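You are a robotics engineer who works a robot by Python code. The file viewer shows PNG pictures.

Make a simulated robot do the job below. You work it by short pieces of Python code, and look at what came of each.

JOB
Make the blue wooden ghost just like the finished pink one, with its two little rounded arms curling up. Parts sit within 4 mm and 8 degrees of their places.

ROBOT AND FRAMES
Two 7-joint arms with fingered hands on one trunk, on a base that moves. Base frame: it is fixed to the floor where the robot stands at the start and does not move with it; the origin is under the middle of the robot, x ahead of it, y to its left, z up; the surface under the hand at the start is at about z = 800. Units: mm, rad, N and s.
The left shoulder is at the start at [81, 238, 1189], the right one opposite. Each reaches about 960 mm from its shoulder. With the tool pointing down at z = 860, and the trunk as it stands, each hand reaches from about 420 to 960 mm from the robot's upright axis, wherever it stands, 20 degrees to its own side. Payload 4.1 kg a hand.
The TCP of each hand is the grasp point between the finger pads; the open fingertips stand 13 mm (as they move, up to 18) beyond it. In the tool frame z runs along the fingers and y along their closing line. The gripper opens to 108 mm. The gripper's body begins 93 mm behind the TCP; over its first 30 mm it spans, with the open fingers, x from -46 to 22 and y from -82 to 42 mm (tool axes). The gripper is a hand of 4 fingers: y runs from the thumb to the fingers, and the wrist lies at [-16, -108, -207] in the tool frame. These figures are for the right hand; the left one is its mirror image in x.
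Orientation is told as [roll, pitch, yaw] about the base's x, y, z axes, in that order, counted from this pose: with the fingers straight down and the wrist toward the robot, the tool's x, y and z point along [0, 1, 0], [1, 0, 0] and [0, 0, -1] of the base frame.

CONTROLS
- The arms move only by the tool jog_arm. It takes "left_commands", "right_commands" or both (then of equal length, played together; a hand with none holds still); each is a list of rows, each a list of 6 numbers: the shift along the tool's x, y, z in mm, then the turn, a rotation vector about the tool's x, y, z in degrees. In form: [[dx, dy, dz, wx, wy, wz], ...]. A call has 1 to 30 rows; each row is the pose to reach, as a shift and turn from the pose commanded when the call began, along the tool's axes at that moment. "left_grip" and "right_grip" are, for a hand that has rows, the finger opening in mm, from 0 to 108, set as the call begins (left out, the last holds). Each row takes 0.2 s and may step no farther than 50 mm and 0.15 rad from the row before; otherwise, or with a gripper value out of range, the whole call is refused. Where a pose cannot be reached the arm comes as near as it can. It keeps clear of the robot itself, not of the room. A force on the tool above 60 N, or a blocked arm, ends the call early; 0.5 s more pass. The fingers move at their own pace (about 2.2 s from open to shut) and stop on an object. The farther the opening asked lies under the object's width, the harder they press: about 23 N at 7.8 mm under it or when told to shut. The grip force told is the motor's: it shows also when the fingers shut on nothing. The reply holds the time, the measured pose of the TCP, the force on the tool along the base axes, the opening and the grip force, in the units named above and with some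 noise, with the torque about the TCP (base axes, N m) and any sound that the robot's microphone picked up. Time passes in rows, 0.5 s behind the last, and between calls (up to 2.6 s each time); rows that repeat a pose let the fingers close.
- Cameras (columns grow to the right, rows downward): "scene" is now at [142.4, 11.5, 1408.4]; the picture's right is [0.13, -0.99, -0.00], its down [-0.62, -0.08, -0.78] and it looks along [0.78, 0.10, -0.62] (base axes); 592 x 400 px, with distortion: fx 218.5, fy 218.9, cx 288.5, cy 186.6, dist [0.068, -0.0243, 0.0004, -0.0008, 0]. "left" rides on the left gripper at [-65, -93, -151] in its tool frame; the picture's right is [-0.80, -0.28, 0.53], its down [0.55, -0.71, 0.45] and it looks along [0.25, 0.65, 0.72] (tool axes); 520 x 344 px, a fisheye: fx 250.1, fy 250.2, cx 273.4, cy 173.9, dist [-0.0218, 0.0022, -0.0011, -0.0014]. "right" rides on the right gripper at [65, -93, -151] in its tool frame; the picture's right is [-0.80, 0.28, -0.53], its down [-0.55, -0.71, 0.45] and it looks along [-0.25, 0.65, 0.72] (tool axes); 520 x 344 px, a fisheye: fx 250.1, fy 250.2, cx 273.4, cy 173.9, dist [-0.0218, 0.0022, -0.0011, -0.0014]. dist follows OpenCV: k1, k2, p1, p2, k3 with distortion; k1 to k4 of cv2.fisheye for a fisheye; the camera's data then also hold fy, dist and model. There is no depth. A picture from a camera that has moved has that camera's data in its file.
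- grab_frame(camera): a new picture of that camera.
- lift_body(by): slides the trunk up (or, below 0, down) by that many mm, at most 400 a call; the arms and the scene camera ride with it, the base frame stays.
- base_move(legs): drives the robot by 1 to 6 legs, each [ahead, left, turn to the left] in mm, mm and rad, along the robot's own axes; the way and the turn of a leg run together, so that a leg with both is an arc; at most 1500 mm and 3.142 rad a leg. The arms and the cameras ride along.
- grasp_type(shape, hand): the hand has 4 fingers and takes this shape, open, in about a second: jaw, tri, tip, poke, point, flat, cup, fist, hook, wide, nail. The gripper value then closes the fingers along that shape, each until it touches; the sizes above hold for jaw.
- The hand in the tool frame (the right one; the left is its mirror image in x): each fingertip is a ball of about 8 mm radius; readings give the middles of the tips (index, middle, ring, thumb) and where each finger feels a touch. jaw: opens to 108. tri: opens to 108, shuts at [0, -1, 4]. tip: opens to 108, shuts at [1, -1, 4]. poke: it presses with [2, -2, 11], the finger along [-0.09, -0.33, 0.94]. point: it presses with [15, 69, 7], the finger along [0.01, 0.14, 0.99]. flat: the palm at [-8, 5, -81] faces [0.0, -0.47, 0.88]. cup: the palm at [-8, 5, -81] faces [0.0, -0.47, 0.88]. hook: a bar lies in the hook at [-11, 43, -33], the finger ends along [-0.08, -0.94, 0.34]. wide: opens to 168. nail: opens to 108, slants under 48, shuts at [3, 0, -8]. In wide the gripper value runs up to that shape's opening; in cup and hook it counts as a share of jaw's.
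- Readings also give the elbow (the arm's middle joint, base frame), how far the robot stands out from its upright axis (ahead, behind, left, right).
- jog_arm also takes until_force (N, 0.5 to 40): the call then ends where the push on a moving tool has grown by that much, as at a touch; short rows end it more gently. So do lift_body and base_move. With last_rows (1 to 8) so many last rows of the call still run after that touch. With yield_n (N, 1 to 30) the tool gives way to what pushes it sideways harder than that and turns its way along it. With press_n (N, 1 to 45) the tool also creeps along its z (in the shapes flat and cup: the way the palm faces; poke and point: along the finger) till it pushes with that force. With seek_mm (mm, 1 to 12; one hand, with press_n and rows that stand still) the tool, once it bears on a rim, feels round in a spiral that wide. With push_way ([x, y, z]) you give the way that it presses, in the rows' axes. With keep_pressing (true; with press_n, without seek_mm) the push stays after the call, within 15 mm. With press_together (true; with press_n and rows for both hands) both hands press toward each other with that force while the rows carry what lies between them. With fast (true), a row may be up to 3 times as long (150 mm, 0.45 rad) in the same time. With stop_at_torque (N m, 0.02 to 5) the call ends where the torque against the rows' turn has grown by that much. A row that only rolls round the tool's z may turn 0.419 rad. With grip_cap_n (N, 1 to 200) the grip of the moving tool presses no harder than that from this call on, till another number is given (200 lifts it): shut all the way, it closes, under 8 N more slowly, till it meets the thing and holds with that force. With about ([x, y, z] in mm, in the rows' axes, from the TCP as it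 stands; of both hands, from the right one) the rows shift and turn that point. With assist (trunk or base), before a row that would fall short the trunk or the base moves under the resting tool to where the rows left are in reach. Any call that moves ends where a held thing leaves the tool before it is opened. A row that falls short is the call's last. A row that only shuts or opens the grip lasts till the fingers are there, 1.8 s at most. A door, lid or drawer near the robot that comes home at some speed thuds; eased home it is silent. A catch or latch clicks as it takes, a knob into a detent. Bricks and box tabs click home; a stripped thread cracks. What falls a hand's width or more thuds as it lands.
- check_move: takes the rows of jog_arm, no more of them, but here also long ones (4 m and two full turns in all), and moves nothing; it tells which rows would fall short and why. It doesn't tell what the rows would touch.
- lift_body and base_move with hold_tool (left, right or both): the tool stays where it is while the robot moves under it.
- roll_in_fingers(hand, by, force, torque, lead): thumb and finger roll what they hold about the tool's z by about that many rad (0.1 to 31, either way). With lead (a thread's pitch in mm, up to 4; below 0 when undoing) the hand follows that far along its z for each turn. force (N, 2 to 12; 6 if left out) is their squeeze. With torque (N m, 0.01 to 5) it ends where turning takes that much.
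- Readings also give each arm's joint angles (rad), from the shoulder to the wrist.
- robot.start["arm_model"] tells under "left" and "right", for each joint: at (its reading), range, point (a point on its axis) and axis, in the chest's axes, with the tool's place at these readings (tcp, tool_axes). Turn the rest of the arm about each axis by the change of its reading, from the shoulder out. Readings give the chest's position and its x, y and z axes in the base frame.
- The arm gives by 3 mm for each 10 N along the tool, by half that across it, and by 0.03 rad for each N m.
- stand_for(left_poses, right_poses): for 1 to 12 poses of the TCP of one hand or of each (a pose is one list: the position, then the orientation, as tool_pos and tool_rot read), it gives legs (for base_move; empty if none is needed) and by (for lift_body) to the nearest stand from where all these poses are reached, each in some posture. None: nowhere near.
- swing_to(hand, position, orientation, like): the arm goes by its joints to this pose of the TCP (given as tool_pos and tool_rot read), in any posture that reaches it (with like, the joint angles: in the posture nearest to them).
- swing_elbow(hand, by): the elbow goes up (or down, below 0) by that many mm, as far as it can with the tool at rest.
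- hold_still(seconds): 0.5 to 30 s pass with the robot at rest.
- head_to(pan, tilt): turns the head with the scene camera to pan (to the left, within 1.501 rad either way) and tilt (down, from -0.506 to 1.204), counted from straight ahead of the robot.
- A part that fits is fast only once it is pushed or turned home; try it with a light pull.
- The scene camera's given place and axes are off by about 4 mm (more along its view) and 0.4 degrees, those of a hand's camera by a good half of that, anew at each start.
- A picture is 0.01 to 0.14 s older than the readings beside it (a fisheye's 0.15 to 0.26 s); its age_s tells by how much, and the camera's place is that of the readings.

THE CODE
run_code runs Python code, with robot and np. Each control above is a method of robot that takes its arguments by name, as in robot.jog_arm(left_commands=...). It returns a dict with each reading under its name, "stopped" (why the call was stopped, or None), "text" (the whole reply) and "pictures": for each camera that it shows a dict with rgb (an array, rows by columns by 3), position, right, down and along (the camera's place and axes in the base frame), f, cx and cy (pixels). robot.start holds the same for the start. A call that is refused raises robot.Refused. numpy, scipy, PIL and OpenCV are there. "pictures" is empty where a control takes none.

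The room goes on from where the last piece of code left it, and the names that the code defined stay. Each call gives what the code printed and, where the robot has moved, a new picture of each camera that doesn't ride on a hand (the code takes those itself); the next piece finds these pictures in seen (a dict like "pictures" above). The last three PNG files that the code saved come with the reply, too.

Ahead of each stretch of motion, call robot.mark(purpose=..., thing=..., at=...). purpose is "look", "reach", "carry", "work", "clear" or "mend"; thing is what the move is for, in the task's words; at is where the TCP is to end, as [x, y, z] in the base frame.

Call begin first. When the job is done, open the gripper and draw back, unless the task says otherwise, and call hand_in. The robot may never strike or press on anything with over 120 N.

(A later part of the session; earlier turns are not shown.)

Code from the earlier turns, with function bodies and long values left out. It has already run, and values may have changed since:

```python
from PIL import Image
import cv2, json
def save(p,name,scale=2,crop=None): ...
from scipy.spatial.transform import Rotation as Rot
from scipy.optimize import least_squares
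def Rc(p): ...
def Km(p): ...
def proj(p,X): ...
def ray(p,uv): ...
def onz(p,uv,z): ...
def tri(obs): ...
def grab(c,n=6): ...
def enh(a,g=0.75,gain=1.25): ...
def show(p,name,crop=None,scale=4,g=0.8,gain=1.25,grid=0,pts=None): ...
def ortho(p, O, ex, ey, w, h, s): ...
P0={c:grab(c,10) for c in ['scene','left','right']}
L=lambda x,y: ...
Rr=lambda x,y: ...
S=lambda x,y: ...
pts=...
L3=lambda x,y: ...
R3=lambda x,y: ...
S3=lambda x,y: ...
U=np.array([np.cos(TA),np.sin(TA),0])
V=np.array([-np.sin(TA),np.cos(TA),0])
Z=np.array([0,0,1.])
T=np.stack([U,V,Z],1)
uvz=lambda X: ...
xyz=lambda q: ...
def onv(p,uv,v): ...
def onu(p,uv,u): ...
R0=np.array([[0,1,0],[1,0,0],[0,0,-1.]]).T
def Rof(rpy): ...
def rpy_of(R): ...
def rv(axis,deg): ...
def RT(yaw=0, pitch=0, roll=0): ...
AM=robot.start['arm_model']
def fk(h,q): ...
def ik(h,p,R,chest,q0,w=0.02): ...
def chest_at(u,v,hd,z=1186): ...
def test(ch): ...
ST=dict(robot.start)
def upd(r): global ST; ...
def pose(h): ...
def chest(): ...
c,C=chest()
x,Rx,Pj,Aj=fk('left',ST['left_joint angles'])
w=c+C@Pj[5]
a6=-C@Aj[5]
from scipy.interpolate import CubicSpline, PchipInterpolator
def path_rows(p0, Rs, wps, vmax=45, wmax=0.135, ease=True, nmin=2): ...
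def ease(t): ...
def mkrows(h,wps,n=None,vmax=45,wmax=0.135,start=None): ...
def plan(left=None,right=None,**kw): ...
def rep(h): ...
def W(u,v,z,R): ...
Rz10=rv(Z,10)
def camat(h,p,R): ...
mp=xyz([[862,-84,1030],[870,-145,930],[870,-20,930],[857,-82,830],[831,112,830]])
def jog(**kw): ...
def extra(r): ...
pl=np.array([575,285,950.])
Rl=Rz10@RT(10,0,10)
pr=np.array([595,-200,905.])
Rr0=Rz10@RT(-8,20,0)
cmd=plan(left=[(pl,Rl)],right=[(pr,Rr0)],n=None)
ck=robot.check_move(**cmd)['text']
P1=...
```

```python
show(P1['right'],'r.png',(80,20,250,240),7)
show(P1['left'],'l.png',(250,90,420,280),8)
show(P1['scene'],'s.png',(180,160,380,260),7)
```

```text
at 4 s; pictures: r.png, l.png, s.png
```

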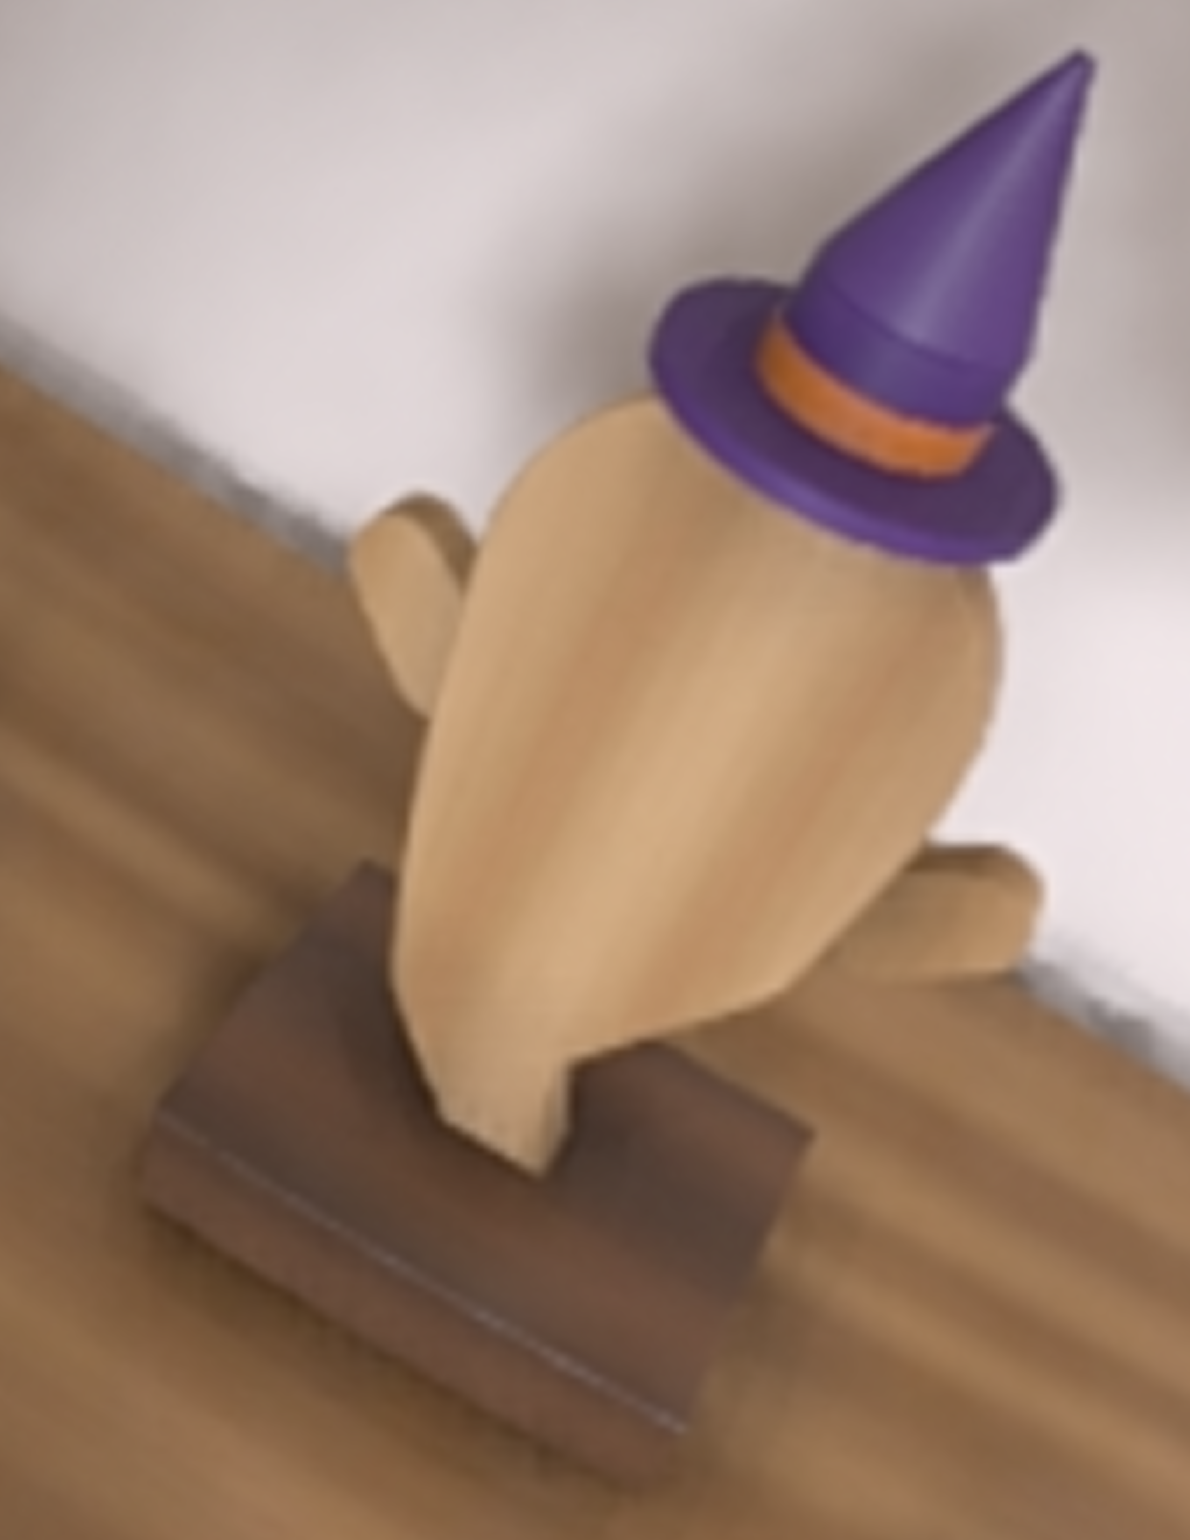

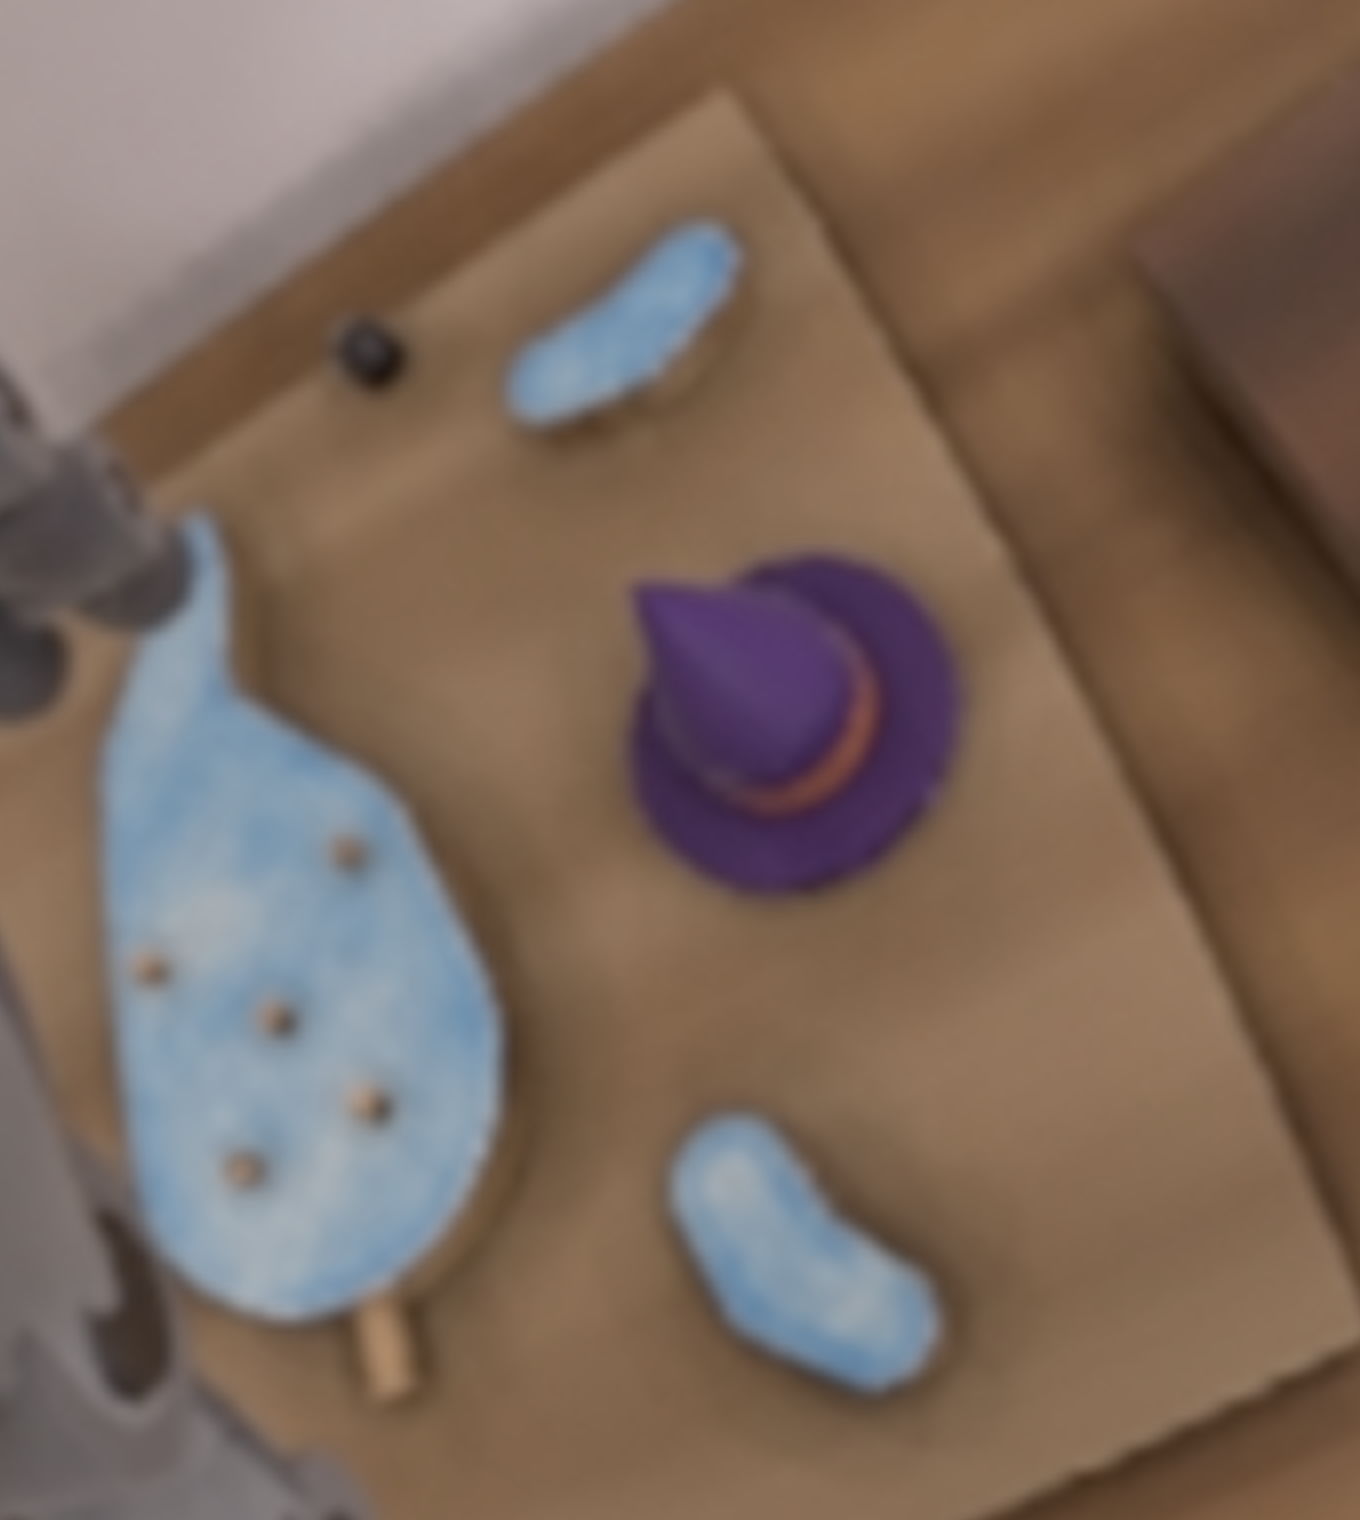

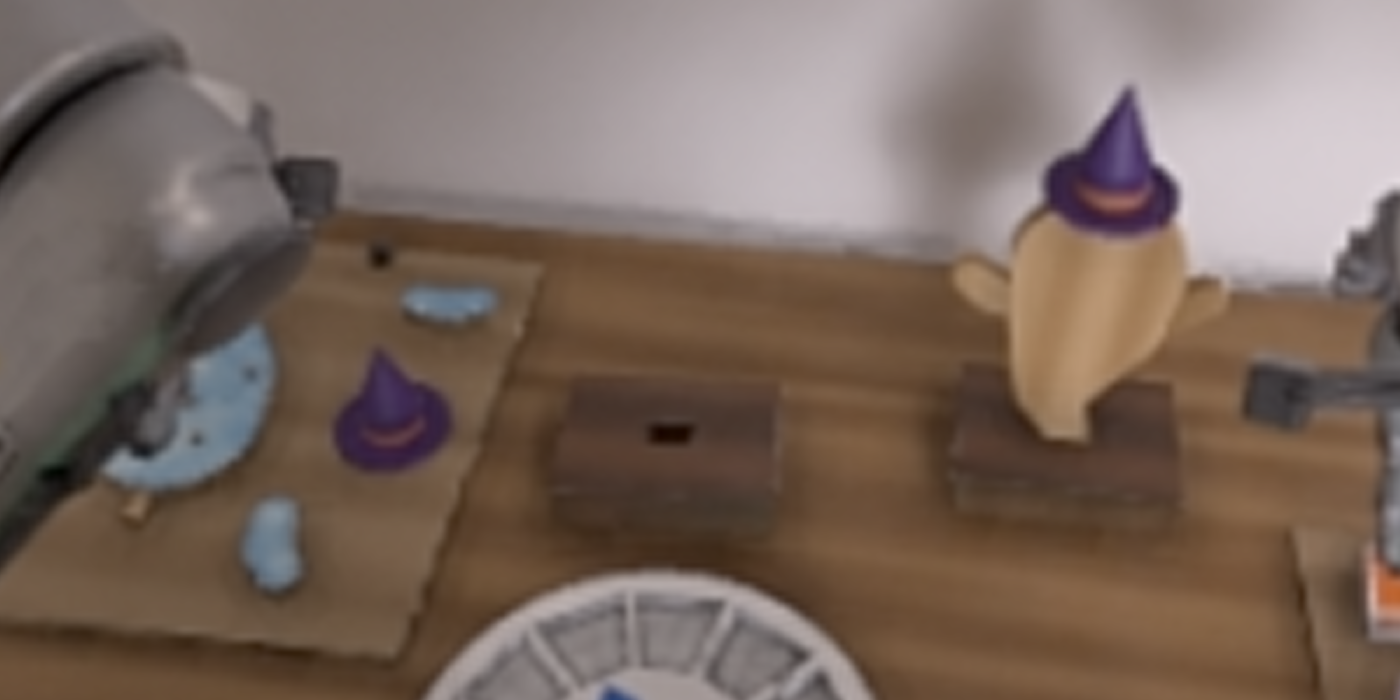

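```python
for c in P0: P0[c]['cam']=c
for c in P1: P1[c]['cam']=c
R7=lambda x,y:(P1['right'],np.array([80+x/7,20+y/7]))
L8=lambda x,y:(P1['left'],np.array([250+x/8,90+y/8]))
S7=lambda x,y:(P1['scene'],np.array([180+x/7,160+y/7]))
L13=lambda x,y:(P1['left'],np.array([x/3,y/3]))
R13=lambda x,y:(P1['right'],np.array([x/3,y/3]))
OBS={k:list(v) for k,v in pts.items()}
def add(k,*o): OBS.setdefault(k,[]).extend(o)
add('eyeB',L8(371,354),S7(380,256))
add('h1',L8(152,970));add('h2',L8(348,852));add('hm',L8(277,1018));add('he1',L8(244,1168));add('he2',L8(372,1104))
add('hattip',L8(634,586),S7(380,346))
add('slot',L13(1320,350),R13(96,360),S7(671,433))
add('mat_fr',L8(724,87),R13(162,203),S7(545,262))
add('mat_nr',L13(1265,770),S7(401,660))
add('base_fl',L13(1173,360),R13(84,279),S7(574,376))
add('base_fr',L13(1347,231),R13(219,371),S7(781,384))
add('base_nl',L13(1276,500))
add('base_nr',L13(1466,349),R13(118,476))
add('dowel',L8(392,1385))
add('mb_fl',R7(368,857),L13(1436,116),S7(964,366))
add('mb_nl',R7(156,1110))
add('mb_nr',R7(687,1430),S7(1180,488))
add('mb_fr',R7(816,1132),S7(1171,384))
add('mhat',R7(1085,55),S7(1132,86))
CAL={c:np.zeros(6) for c in('left','right','scene')}
def cal(p,x=None):
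    x=CAL[p['cam']] if x is None else x
    q=dict(p); R=Rc(p); q['position']=p['position']+R@x[:3]
    R2=R@Rot.from_rotvec(x[3:]).as_matrix(); q['right'],q['down'],q['along']=R2.T
    return q
PT={}
def bundle(verbose=True):
    ks=list(OBS); cams=list(CAL)
    X0=np.array([tri([(cal(p),uv) for p,uv in OBS[k]])[0] for k in ks])
    frames={}
    for i,k in enumerate(ks):
        for p,uv in OBS[k]: frames.setdefault(id(p),[p,[],[]]); frames[id(p)][1].append(i); frames[id(p)][2].append(uv)
    fl=list(frames.values())
    def f(x):
        X=x[18:18+3*len(ks)].reshape(-1,3); D=x[18+3*len(ks):].reshape(-1,6); r=[]
        for j,(p,ii,uv) in enumerate(fl):
            ci=cams.index(p['cam']); r.append(((proj(cal(p,x[6*ci:6*ci+6]+D[j]),X[ii])-np.array(uv))/0.35).ravel())
            r.append(D[j]/np.array([.25,.25,.25,.0007,.0007,.0007]))
        for ci,c in enumerate(cams):
            s=1.7 if c=='scene' else 1
            r.append(x[6*ci:6*ci+6]/(s*np.array([1.5,1.5,2,.003,.003,.003])))
        return np.concatenate(r)
    s=least_squares(f,np.r_[np.concatenate([CAL[c] for c in cams]),X0.ravel(),np.zeros(6*len(fl))],x_scale='jac',loss='soft_l1',f_scale=2)
    for ci,c in enumerate(cams): CAL[c]=s.x[6*ci:6*ci+6]; print(c,CAL[c][:3],np.degrees(CAL[c][3:]))
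    for i,k in enumerate(ks):
        PT[k]=s.x[18+3*i:21+3*i]
        if verbose: print(k,uvz(PT[k]).round(1),[float(np.round(np.linalg.norm(proj(cal(p),PT[k])[0]-uv),1)) for p,uv in OBS[k]])
bundle()
```

```text
left [ 0.81 -0.62  1.42] [-0.39 -0.04  0.01]
right [ 0.7  -0.47 -4.27] [-0.05  0.2   0.07]
scene [-0.8   1.63 -1.87] [-0.13  0.18 -0.04]
eyeA [957.6 453.4 806.7] [0.2, 0.3, 0.3]
eyeB [968.8 309.5 807.5] [0.3, 0.4, 0.0, 0.6, 0.4]
mouth [847.  444.9 809.6] [0.1, 0.1, 0.1]
h1 [856.6 390.5 817.2] [0.1, 0.2, 0.1]
h2 [856.4 341.9 817.7] [0.2, 0.3, 0.1]
hm [833.5 365.4 817.6] [0.1, 0.2, 0.0]
he1 [809.2 379.4 817.9] [0.1, 0.2, 0.0]
he2 [808.9 350.7 818.1] [0.2, 0.3, 0.1]
hattip [839.2 259.4 865.1] [0.3, 0.4, 0.4, 0.1, 0.1]
slot [835.6 111.5 825. ] [0.2, 0.3, 0.4, 0.5, 0.5, 0.3]
mat_nl [710.4 467.5 795.5] [0.1, 0.2, 0.5]
mat_nr [706.2 214.5 802.9] [0.4, 0.5, 0.7, 0.4, 0.2]
mat_fr [977.4 214.6 802.8] [0.4, 0.5, 0.2, 0.1, 0.1, 0.4]
tablecorner [1024.9  504.9  789.8] [0.2, 0.2, 0.1]
base_fl [872.1 168.5 822.6] [0.3, 2.2, 1.2, 0.1, 0.7]
base_nl [790.9 164.  826.1] [1.2, 1.4, 0.5]
base_nr [799.2  55.8 821.9] [0.8, 1.2, 0.7, 0.5]
base_fr [878.6  59.9 822.9] [0.8, 0.2, 0.1, 1.3, 0.3]
dowel [763.2 365.5 809.9] [0.3, 0.1, 0.2]
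mb_fl [904.3 -33.7 824.3] [0.3, 1.2, 1.6, 0.4, 0.3]
mb_nl [826.7 -32.3 824.7] [0.1, 0.5, 0.5]
mb_nr [ 809.4 -138.3  848.4] [0.4, 1.4]
mb_fr [ 901.8 -141.8  827.4] [0.2, 0.2]
mhat [ 863.3  -86.5 1036.5] [0.0, 0.5]
at 4 s; pictures: none, as the robot has not moved
```

```python
OBS.pop('mb_nr'); bundle(False)
pr_=cal(P1['right'])
zb=824.5
cs=uvz(onz(pr_,[R7(368,857)[1],R7(156,1110)[1],R7(687,1430)[1],R7(816,1132)[1],R7(443,1118)[1],R7(540,1176)[1],R7(572,1128)[1]],zb));print(cs)
def grid(im,s,w,h,step=10,lab=True,o=(0,0),sg=(1,1)):
    im=im.copy(); ov=im.copy()
    for a in np.arange(-(w//2//step)*step,w/2+.1,step):
        x=int(round((a+w/2)*s)); cv2.line(ov,(x,0),(x,im.shape[0]),(0,0,0),1)
        cv2.putText(im,'%d'%(o[0]+sg[0]*a),(x+2,12),0,0.4,(0,90,0),1);cv2.putText(ov,'%d'%(o[0]+sg[0]*a),(x+2,12),0,0.4,(0,90,0),1)
    for a in np.arange(-(h//2//step)*step,h/2+.1,step):
        y=int(round((a+h/2)*s)); cv2.line(ov,(0,y),(im.shape[1],y),(0,0,0),1)
        cv2.putText(im,'%d'%(o[1]+sg[1]*a),(2,y-2),0,0.4,(0,90,0),1);cv2.putText(ov,'%d'%(o[1]+sg[1]*a),(2,y-2),0,0.4,(0,90,0),1)
    return cv2.addWeighted(im,0.8,ov,0.2,0)
def top(p,u,v,z,w,h,s,step=10,g=0.8,gain=1.25):
    return grid(enh(ortho(cal(p),xyz([u,v,z]),-V,-U,w,h,s),g,gain),s,w,h,step,o=(v,u),sg=(-1,-1))
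MY=np.radians(-1); Um=U*np.cos(MY)+V*np.sin(MY); Vm=-U*np.sin(MY)+V*np.cos(MY)
Om=xyz([864,-87,zb])
ims=[grid(enh(ortho(pr_,Om+Um*d+Z*90,-Vm,-Z,160,200,5)),5,160,200,o=(0,90),sg=(1,-1)) for d in(-6,6)]
Image.fromarray(np.hstack(ims)).save('m.png')
Image.fromarray(top(P1['left'],850,320,813,240,280,5)).save('t.png')
```

```text
left [ 0.65 -0.65  1.48] [-0.39 -0.06  0.01]
right [ 0.97 -0.37 -4.41] [-0.03  0.19  0.08]
scene [-0.9   1.38 -0.32] [-0.12  0.15 -0.09]
[[ 907.4   -33.08  824.5 ]
 [ 827.59  -32.17  824.5 ]
 [ 825.8  -141.67  824.5 ]
 [ 905.16 -142.47  824.5 ]
 [ 859.83  -77.03  824.5 ]
 [ 859.63  -98.21  824.5 ]
 [ 873.65  -98.98  824.5 ]]
at 4 s; pictures: m.png, t.png
```

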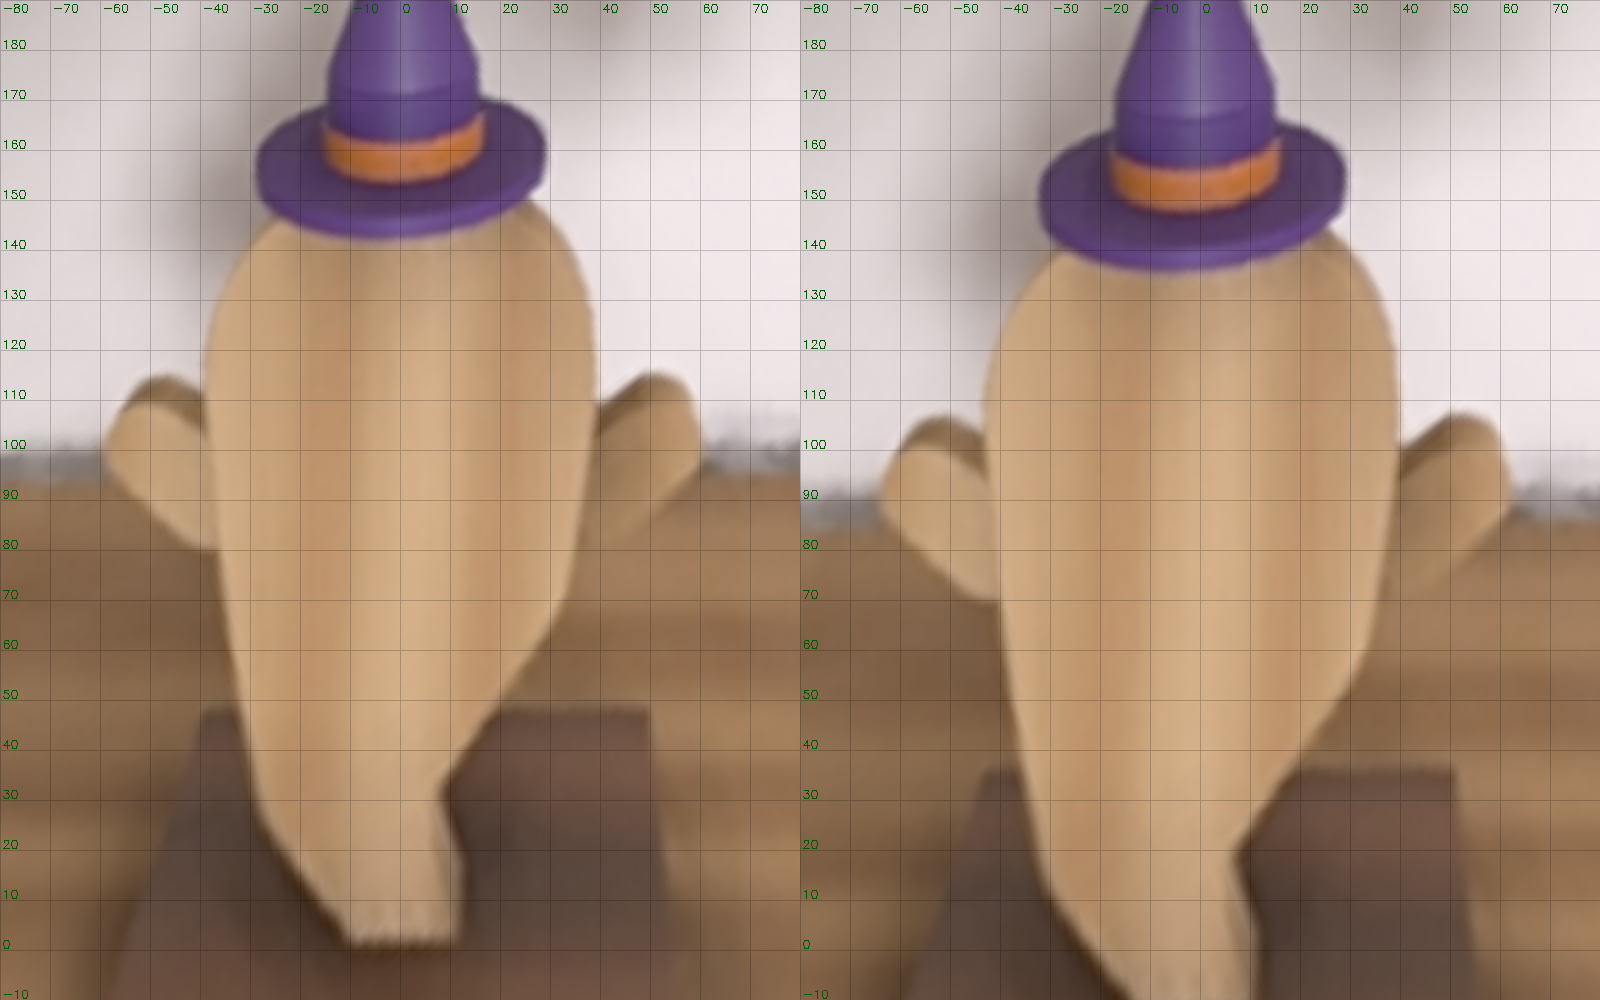

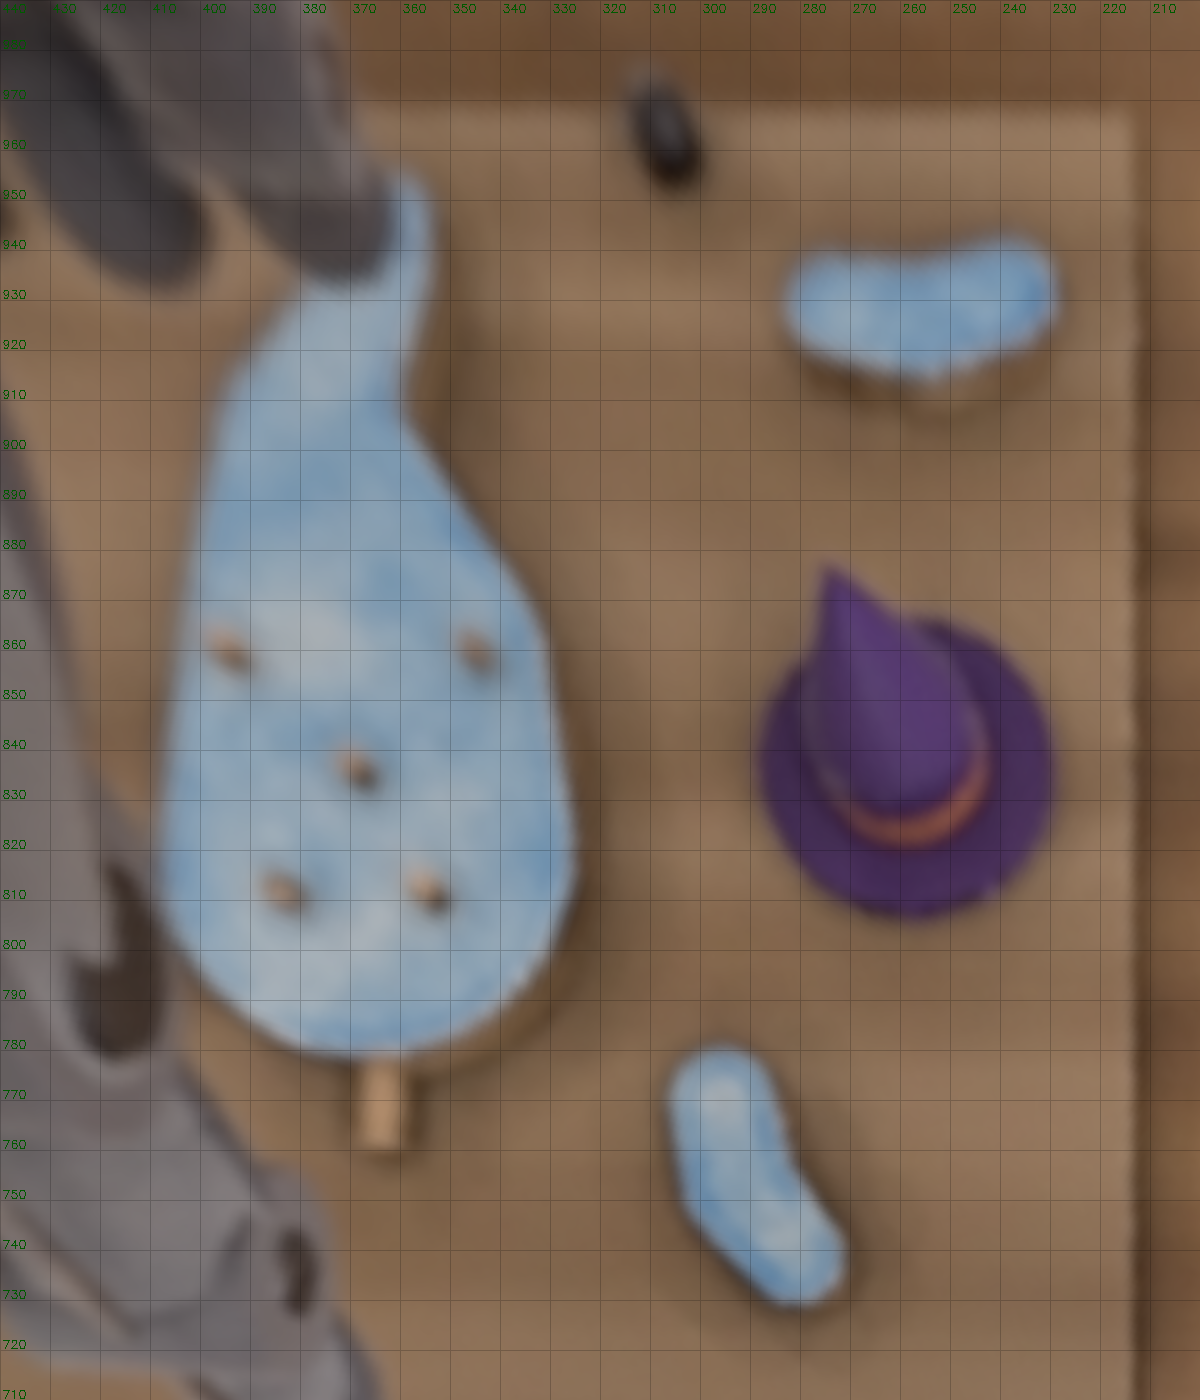

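```python
def jac(h,q):
    x,R,P,A=fk(h,q); return np.vstack([np.cross(A,x-P).T/300,A.T]),x,R
def simik(h,q,poses,ch):
    # least-motion tracking with joint limits
    c,C=ch; rg=np.array(AM[h]['range']); q=np.array(q,float); out=[]
    for p,R in poses:
        pl=C.T@(p-c);Rl=C.T@R
        for it in range(6):
            J,x,Rx=jac(h,q); e=np.r_[(pl-x)/300,Rot.from_matrix(Rl@Rx.T).as_rotvec()]
            free=np.ones(7,bool); dq=np.zeros(7)
            for k in range(3):
                Jf=J[:,free]; dq[free]=Jf.T@np.linalg.solve(Jf@Jf.T+1e-4*np.eye(6),e-J[:,~free]@dq[~free])
                qq=np.clip(q+dq,rg[:,0],rg[:,1]); bad=(np.abs(qq-q-dq)>1e-9)&free
                if not bad.any():break
                free&=~bad; dq[bad]=(qq-q)[bad]
            q=qq
        out.append((q.copy(),np.linalg.norm(e[:3])*300,np.degrees(np.linalg.norm(e[3:]))))
    return out
s0=robot.start; ch0=(np.array(s0['chest position']),np.array(s0['chest axes']).T)
for h,pe,Re in(('left',xyz([518.2,395.2,956.7]),RT(17.3,-.3,7.5)),('right',xyz([623.9,-73.4,951.8]),RT(4.3,14.5,0))):
    S_,f=path_rows(np.array(s0[h+'_tool_pos']),Rof(s0[h+'_tool_rot']),[(pe,Re)])
    o=simik(h,s0[h+'_joint angles'],[f(t) for t in np.linspace(0,1,12)],ch0); print(o[-1],ST[h+'_joint angles'])
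def family(h,p,R,ch,q0):
    q,e,a=ik(h,p,R,ch,np.array(q0),w=0.005)
    if e>2 or a>1: return []
    rg=np.array(AM[h]['range']); out=[q]
    for sg in(1,-1):
        qq=q.copy(); n0=None
        for i in range(40):
            J,_,_=jac(h,qq); n=np.linalg.svd(J)[2][-1]
            n=n*sg*np.sign(n[2]) if n0 is None else n*np.sign(n@n0); n0=n
            q2=qq+0.08*n
            if (q2<rg[:,0]).any() or (q2>rg[:,1]).any(): break
            qq=simik(h,q2,[(p,R)],ch)[0][0]; out=out+[qq] if sg>0 else [qq]+out
    return out
def links(h,q,ch):
    x,Rx,P,A=fk(h,q); Wd=lambda y:uvz(ch[0]+ch[1]@y)
    return Wd(P[3]),Wd(P[5]),Wd(P[5]-A[5]*45*(1 if h=='left' else 1))
c,C=chest()
for dz in(70,130):
  ch=(c+Z*dz,C); print('dz',dz)
  for name,p,R in [('eyeA',[958,453,812],RT(25,0,10)),('eyeB',[969,309,812],RT(0)),('mouth',[847,445,812],RT(25,0,10)),('arm1',[770,296,812],RT(95)),('arm1p',[856,390,825],RT(-5)),('arm2',[930,256,812],RT(-87)),('arm2p',[851,326,825],RT(73)),('body',[815,365,812],RT(90))]:
    F=family('left',xyz(p),R,ch,ST['left_joint angles'])
    E=np.array([links('left',q,ch)[0] for q in F])
    if len(F)==0: print(name,'none');continue
    ok=(E[:,1]<420)&(E[:,2]>890)
    print(name,len(F),'ok',ok.sum(),'elbow v',E[ok,1].min().round() if ok.any() else None,E[ok,1].max().round() if ok.any() else None,'z',E[ok,2].min().round() if ok.any() else None,'q',F[np.where(ok)[0][ok.sum()//2]] if ok.any() else None)
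```

```text
(array([ 0.51,  0.57, -0.29,  2.23,  0.31, -2.01,  0.66]), np.float64(1.0516361729051125e-08), np.float64(2.605400629262706e-09)) [0.504, 0.553, -0.274, 2.246, 0.302, -2.025, 0.649]
(array([ 0.91,  0.97, -0.77,  2.16, -2.6 ,  1.56, -1.92]), np.float64(2.5736952517654053e-13), np.float64(1.924902696239394e-14)) [0.911, 0.977, -0.771, 2.168, -2.601, 1.564, -1.909]
dz 70
eyeA 76 ok 56 elbow v 197.0 419.0 z 1015.0 q [ 0.78  0.22  0.28  0.8  -0.32 -1.03  0.33]
eyeB 81 ok 65 elbow v 134.0 419.0 z 991.0 q [ 0.7   0.2   0.06  1.05  0.15 -1.1   0.06]
mouth 81 ok 41 elbow v 106.0 418.0 z 932.0 q [ 0.62 -0.08  0.65  1.36 -0.51 -1.17 -0.06]
arm1 16 ok 16 elbow v 77.0 222.0 z 925.0 q [ 0.5  -0.2   0.21  1.36 -0.91 -1.79  1.5 ]
arm1p 81 ok 40 elbow v 126.0 409.0 z 934.0 q [ 0.7  -0.09  0.82  1.46 -0.09 -1.4  -0.68]
arm2 none
arm2p 69 ok 54 elbow v 67.0 420.0 z 948.0 q [ 0.56  0.26 -0.31  1.33 -0.24 -1.79  1.54]
body 75 ok 53 elbow v 57.0 418.0 z 944.0 q [ 0.54  0.08  0.02  1.26 -0.56 -1.8   1.54]
dz 130
eyeA 74 ok 74 elbow v 238.0 408.0 z 1082.0 q [ 0.75  0.4  -0.3   0.65  0.05 -0.89  0.67]
eyeB 81 ok 81 elbow v 165.0 405.0 z 1052.0 q [ 0.69  0.39 -0.41  0.93  0.41 -0.86  0.34]
mouth 80 ok 42 elbow v 124.0 415.0 z 986.0 q [ 0.58 -0.07  0.67  1.22 -0.52 -1.01  0.  ]
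arm1 57 ok 57 elbow v 83.0 416.0 z 979.0 q [ 0.5   0.38 -0.67  1.41  0.1  -2.    2.22]
arm1p 81 ok 41 elbow v 142.0 410.0 z 987.0 q [ 0.63 -0.07  0.77  1.34 -0.03 -1.26 -0.66]
arm2 none
arm2p 73 ok 73 elbow v 66.0 418.0 z 1002.0 q [ 0.58  0.41 -0.63  1.26  0.04 -1.69  1.81]
body 81 ok 68 elbow v 65.0 419.0 z 998.0 q [ 0.51  0.11 -0.05  1.13 -0.49 -1.69  1.66]
at 4 s; pictures: none, as the robot has not moved
```

```python
robot.mark(purpose='reach',thing='black eye of the blue ghost',at=xyz([969,309,815]).tolist())
r=upd(robot.lift_body(by=90)); print(r['stopped'])
assert not r['stopped']
r=upd(robot.grasp_type(shape='tip',hand='left')); print(r['text'])
rep('left');rep('right')
_grab=grab
def grab(c,n=6):
    p=_grab(c,n); p['cam']=c; p['tips']=np.array(ST[c+'_fingertips']) if c!='scene' else None
    if c!='scene':
        s=1 if c=='right' else -1
        R=Rc(p)@MOUNT[c].T; p['R']=R; p['tcp']=p['position']-R@np.array([65*s,-93,-151.])
    return p
MOUNT={h:Rof(robot.start[h+'_tool_rot']).T@Rc(P0[h]) for h in('left','right')}
print(MOUNT)
P2={c:grab(c,8) for c in ['scene','left','right']}
show(P2['left'],'l.png',None,3); show(P2['right'],'r.png',None,3)
print(uvz(P2['left']['tcp']))
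```

```text
None
t: 6.2
left_tool_pos: [790.9, 153.7, 1046.5]
left_tool_rot: [0.13, 0.005, -0.047]
left_wrist_force: [0.5, -0.1, 0.8]
left_moment: [0.0, 0.0, 0.02]
left_gripper_width: 100.7
left_grasp_force: 0.2
left_shape: tip
left_fingertips: [[-0.9, 61.4, 2.9], [9.4, -4.1, -49.3], [27.1, -6.1, -56.0], [7.3, -61.3, 1.6]]
left_joint angles: [0.504, 0.553, -0.274, 2.25, 0.302, -2.025, 0.649]
left_elbow: [523.5, 319.5, 1007.6]
right_tool_pos: [731.7, -322.1, 1040.5]
right_tool_rot: [0.002, -0.251, -0.273]
right_wrist_force: [1.4, -0.1, 0.5]
right_moment: [0.02, 0.01, -0.01]
right_gripper_width: 107.8
right_grasp_force: 0.1
right_shape: jaw
right_fingertips: [[8.7, 60.9, 3.4], [-10.8, 61.8, 3.8], [-27.9, 62.0, 0.5], [-7.4, -60.9, 2.3]]
right_joint angles: [0.911, 0.979, -0.771, 2.171, -2.601, 1.566, -1.908]
right_elbow: [424.4, -591.7, 1182.2]
trunk travel left (down, up): [-783.0, 157.0]
robot x, y, heading: [170.8, -39.3, -0.176]
stands out: [677.0, 289.0, 493.0, 579.0]
chest position: [174.9, -40.7, 1275.8]
chest axes: [[0.9848, -0.1739, -0.0038], [0.1739, 0.9848, 0.0001], [0.0037, -0.0008, 1.0]]
head pan, tilt: [0.129, 0.667]
stops so far: 1
left uvz [ 752.2  288.7 1046.5] roll,pitch,yaw [ 7.4 -0.3  7.3] F [ 0.5 -0.   0.8] w 100.7 gf 0.2 elbow [ 460.  406. 1008.] q [ 0.5   0.55 -0.27  2.25  0.3  -2.02  0.65]
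right uvz [ 776.5 -190.1 1040.5] roll,pitch,yaw [ 0.1 14.4 -5.6] F [1.4 0.1 0.5] w 107.8 gf 0.1 elbow [ 521. -509. 1182.] q [ 0.91  0.98 -0.77  2.17 -2.6   1.57 -1.91]
{'left': array([[-0.8 ,  0.55,  0.25],
       [-0.28, -0.71,  0.65],
       [ 0.53,  0.45,  0.72]]), 'right': array([[-0.8 , -0.55, -0.25],
       [ 0.28, -0.7 ,  0.65],
       [-0.53,  0.45,  0.72]])}
[ 752.69  289.43 1048.97]
at 13 s; pictures: scene, l.png, r.png
```

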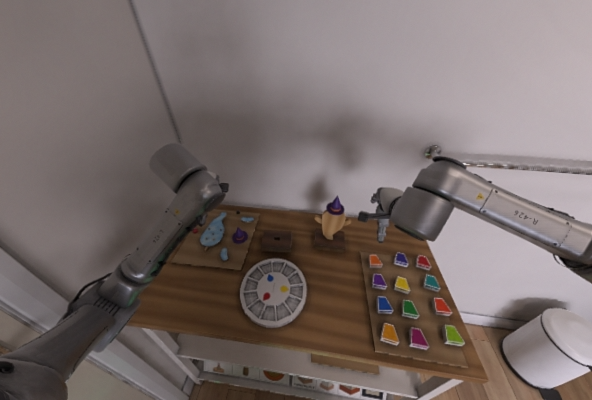

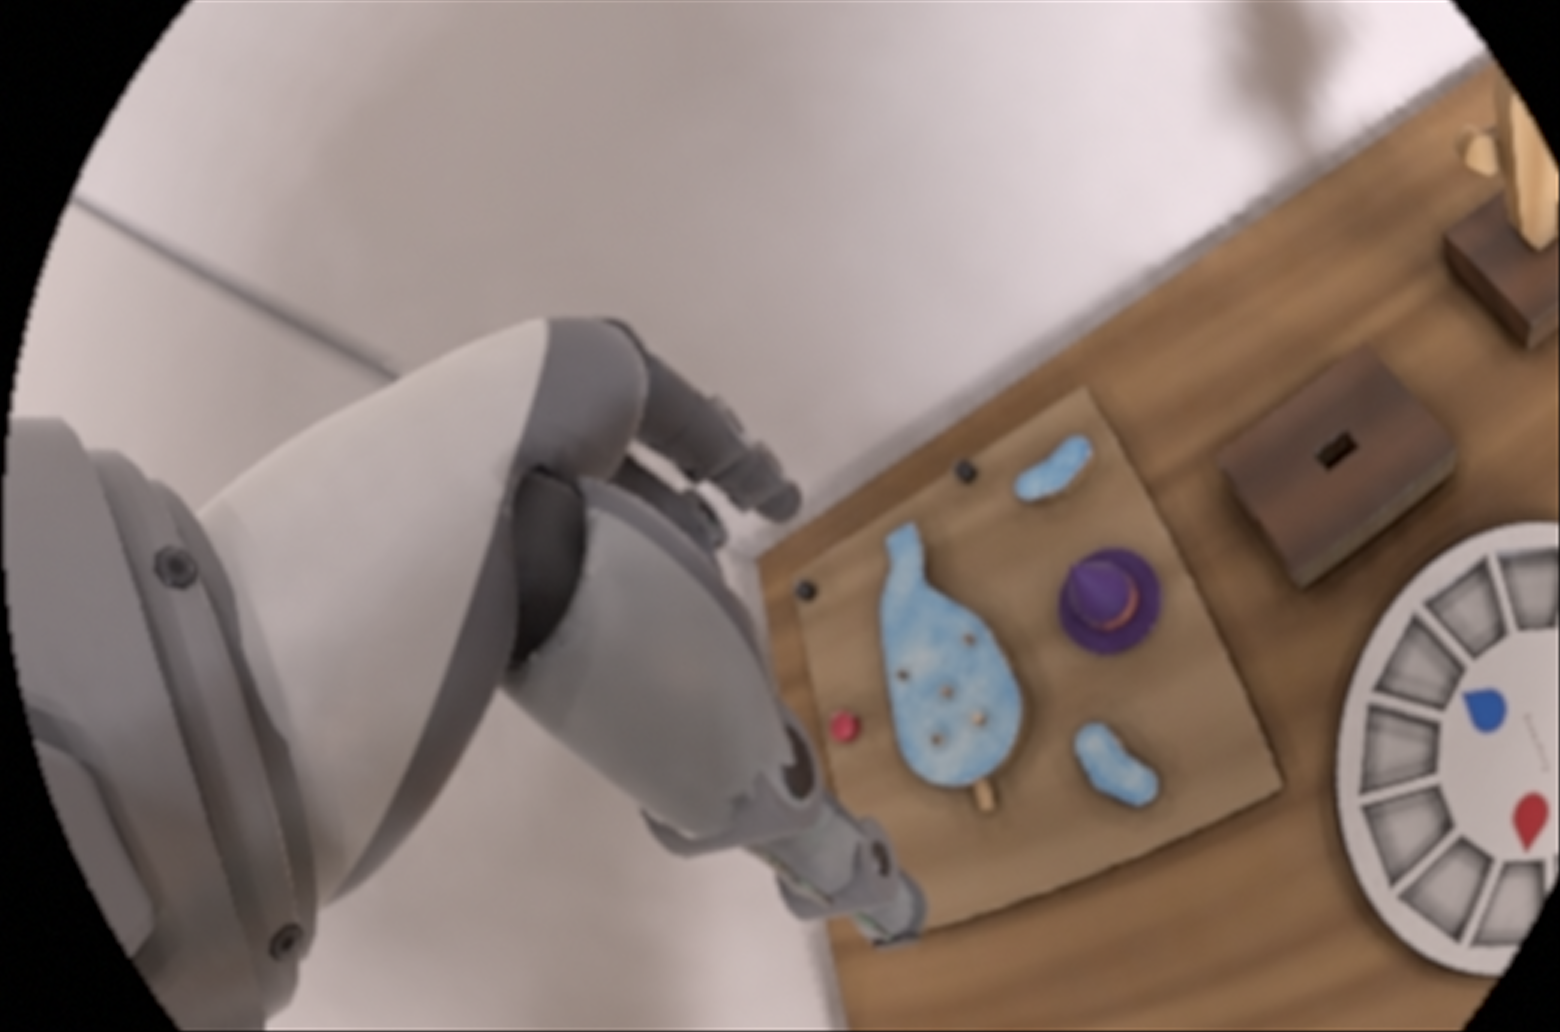

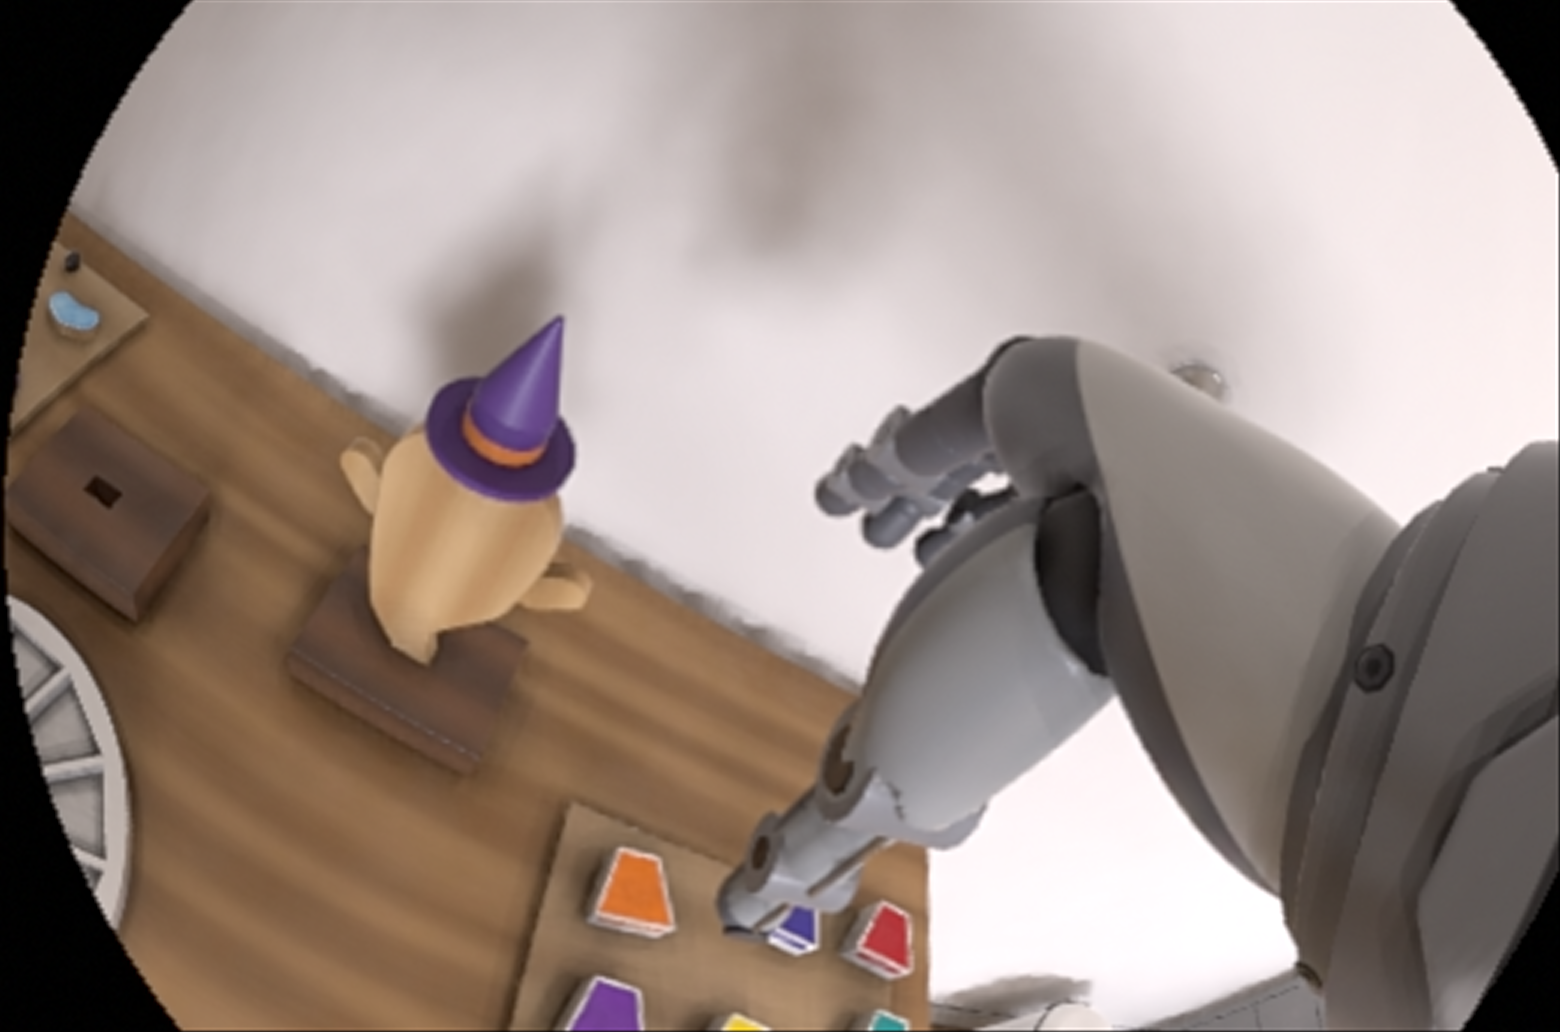

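```python
def rows_poses(h,rows):
    p0,Rs=pose(h); return [(p0+Rs@np.array(r[:3]),Rs@Rot.from_rotvec(np.radians(r[3:])).as_matrix()) for r in rows]
def spheres(h,q,p,R,ch):
    x,Rx,P,A=fk(h,q); Wd=lambda y:ch[0]+ch[1]@y; s=1 if h=='right' else -1
    e,w,sh=Wd(P[3]),Wd(P[5]),Wd(P[1]); a6=ch[1]@A[5]
    o=[('elbow',e,70)]+[('fore',e+(w-e)*t,52) for t in(.25,.5,.75)]+[('wrist',w,52),('cyl',w-a6*40,42)]+[('upper',sh+(e-sh)*t,60) for t in(.25,.5,.75)]
    for n,l,r in [('cam',[65*s,-93,-151],28),('hand',[-12*s,-65,-150],45),('hand',[-30*s,15,-105],27),('hand',[0,15,-105],27),('hand',[-30*s,-40,-120],25),('hand',[0,-55,-90],27),('fing',[-35*s,28,-65],14),('fing',[5*s,35,-55],14)]:
        o.append((n,p+R@np.array(l,float),r))
    return o
def clear(cmd,show_=True):
    ch=chest(); res={}; SP={}
    n=len(list(cmd.values())[0])
    for h in('left','right'):
        rows=cmd.get(h+'_commands') or [[0]*6]*n
        PP=rows_poses(h,rows); o=simik(h,ST[h+'_joint angles'],PP,ch)
        SP[h]=[spheres(h,q,p,R,ch) for (q,_,_),(p,R) in zip(o,PP)]
        if h+'_commands' not in cmd: continue
        m={}
        for k,sp in enumerate(SP[h]):
            for nme,c_,r in sp:
                u,v,z=uvz(c_)
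                d={'lwall':(516 if u>500 else 500)-v-r,'bwall':1033-u-r,'table':np.hypot(max(521-u,0),z-803)-r,'lever':np.linalg.norm([max(250-u,u-385,0),max(470-v,0),max(995-z,z-1030,0)])-r,
                   'model':np.linalg.norm([max(835-u,u-897,0),max(-152-v,v+22,0),max(z-1038,0)])-r}
                for kk,dd in d.items():
                    if kk not in m or dd<m[kk][0]: m[kk]=(round(float(dd)),nme,k)
        res[h]=m
        if show_: print(h,len(rows),'rows',m,'maxerr',round(max(x[1] for x in o),1),round(max(x[2] for x in o),1),'q',o[-1][0],'elbow',uvz(SP[h][-1][0][1]).round())
    dm=min((np.linalg.norm(a[1]-b[1])-a[2]-b[2],a[0],b[0],k) for k in range(n) for a in SP['left'][k] for b in SP['right'][k])
    if show_: print('arms',dm)
    return min(v[0] for m in res.values() for v in m.values())
def go(left=None,right=None,dry=False,minc=8,hold=0,vmax=45,wmax=0.135,n=None,**kw):
    cmd=plan(left=left,right=right,vmax=vmax,wmax=wmax)
    if n: cmd={h+'_commands':mkrows(h,w,n=n) for h,w in(('left',left),('right',right)) if w}
    for k in cmd: cmd[k]=cmd[k]+[cmd[k][-1]]*hold
    c_=clear(cmd)
    t=robot.check_move(**cmd)['text'].split('\n')[0] if dry else ''
    if dry: print(robot.check_move(**cmd)['text']); return
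    assert c_>=minc,'too close'
    r=jog(**cmd,**kw)
    for h,w in(('left',left),('right',right)):
        if w: rep(h); print('  tips',ST[h+'_fingertips'])
    extra(r)
    if r['stopped'] and not(kw.get('until_force') or kw.get('press_n')): raise RuntimeError(r['stopped'])
    return r
go(left=[W(830,350,930,RT(2,0,2)),W(865,372,852,RT(0))],left_grip=30)
P3=grab('left',10); show(P3,'l.png',None,3)
print(uvz(P3['tcp']))
```

```text
left 7 rows {'lwall': (8, 'elbow', 3), 'bwall': (119, 'fing', 6), 'table': (90, 'fing', 6), 'lever': (-10, 'elbow', 3), 'model': (279, 'cam', 1)} maxerr 0.0 0.0 q [ 0.4   0.56 -0.23  1.58  0.43 -1.21  0.34] elbow [425. 413. 988.]
arms (np.float64(262.0429129347838), 'cam', 'cam', 0)
Traceback (most recent call last):
  File "code15", line 46, in <module>
    go(left=[W(830,350,930,RT(2,0,2)),W(865,372,852,RT(0))],left_grip=30)
    ~~^^^^^^^^^^^^^^^^^^^^^^^^^^^^^^^^^^^^^^^^^^^^^^^^^^^^^^^^^^^^^^^^^^^
  File "code15", line 39, in go
    assert c_>=minc,'too close'
           ^^^^^^^^
AssertionError: too close
at 13 s; pictures: none, as the robot has not moved
```

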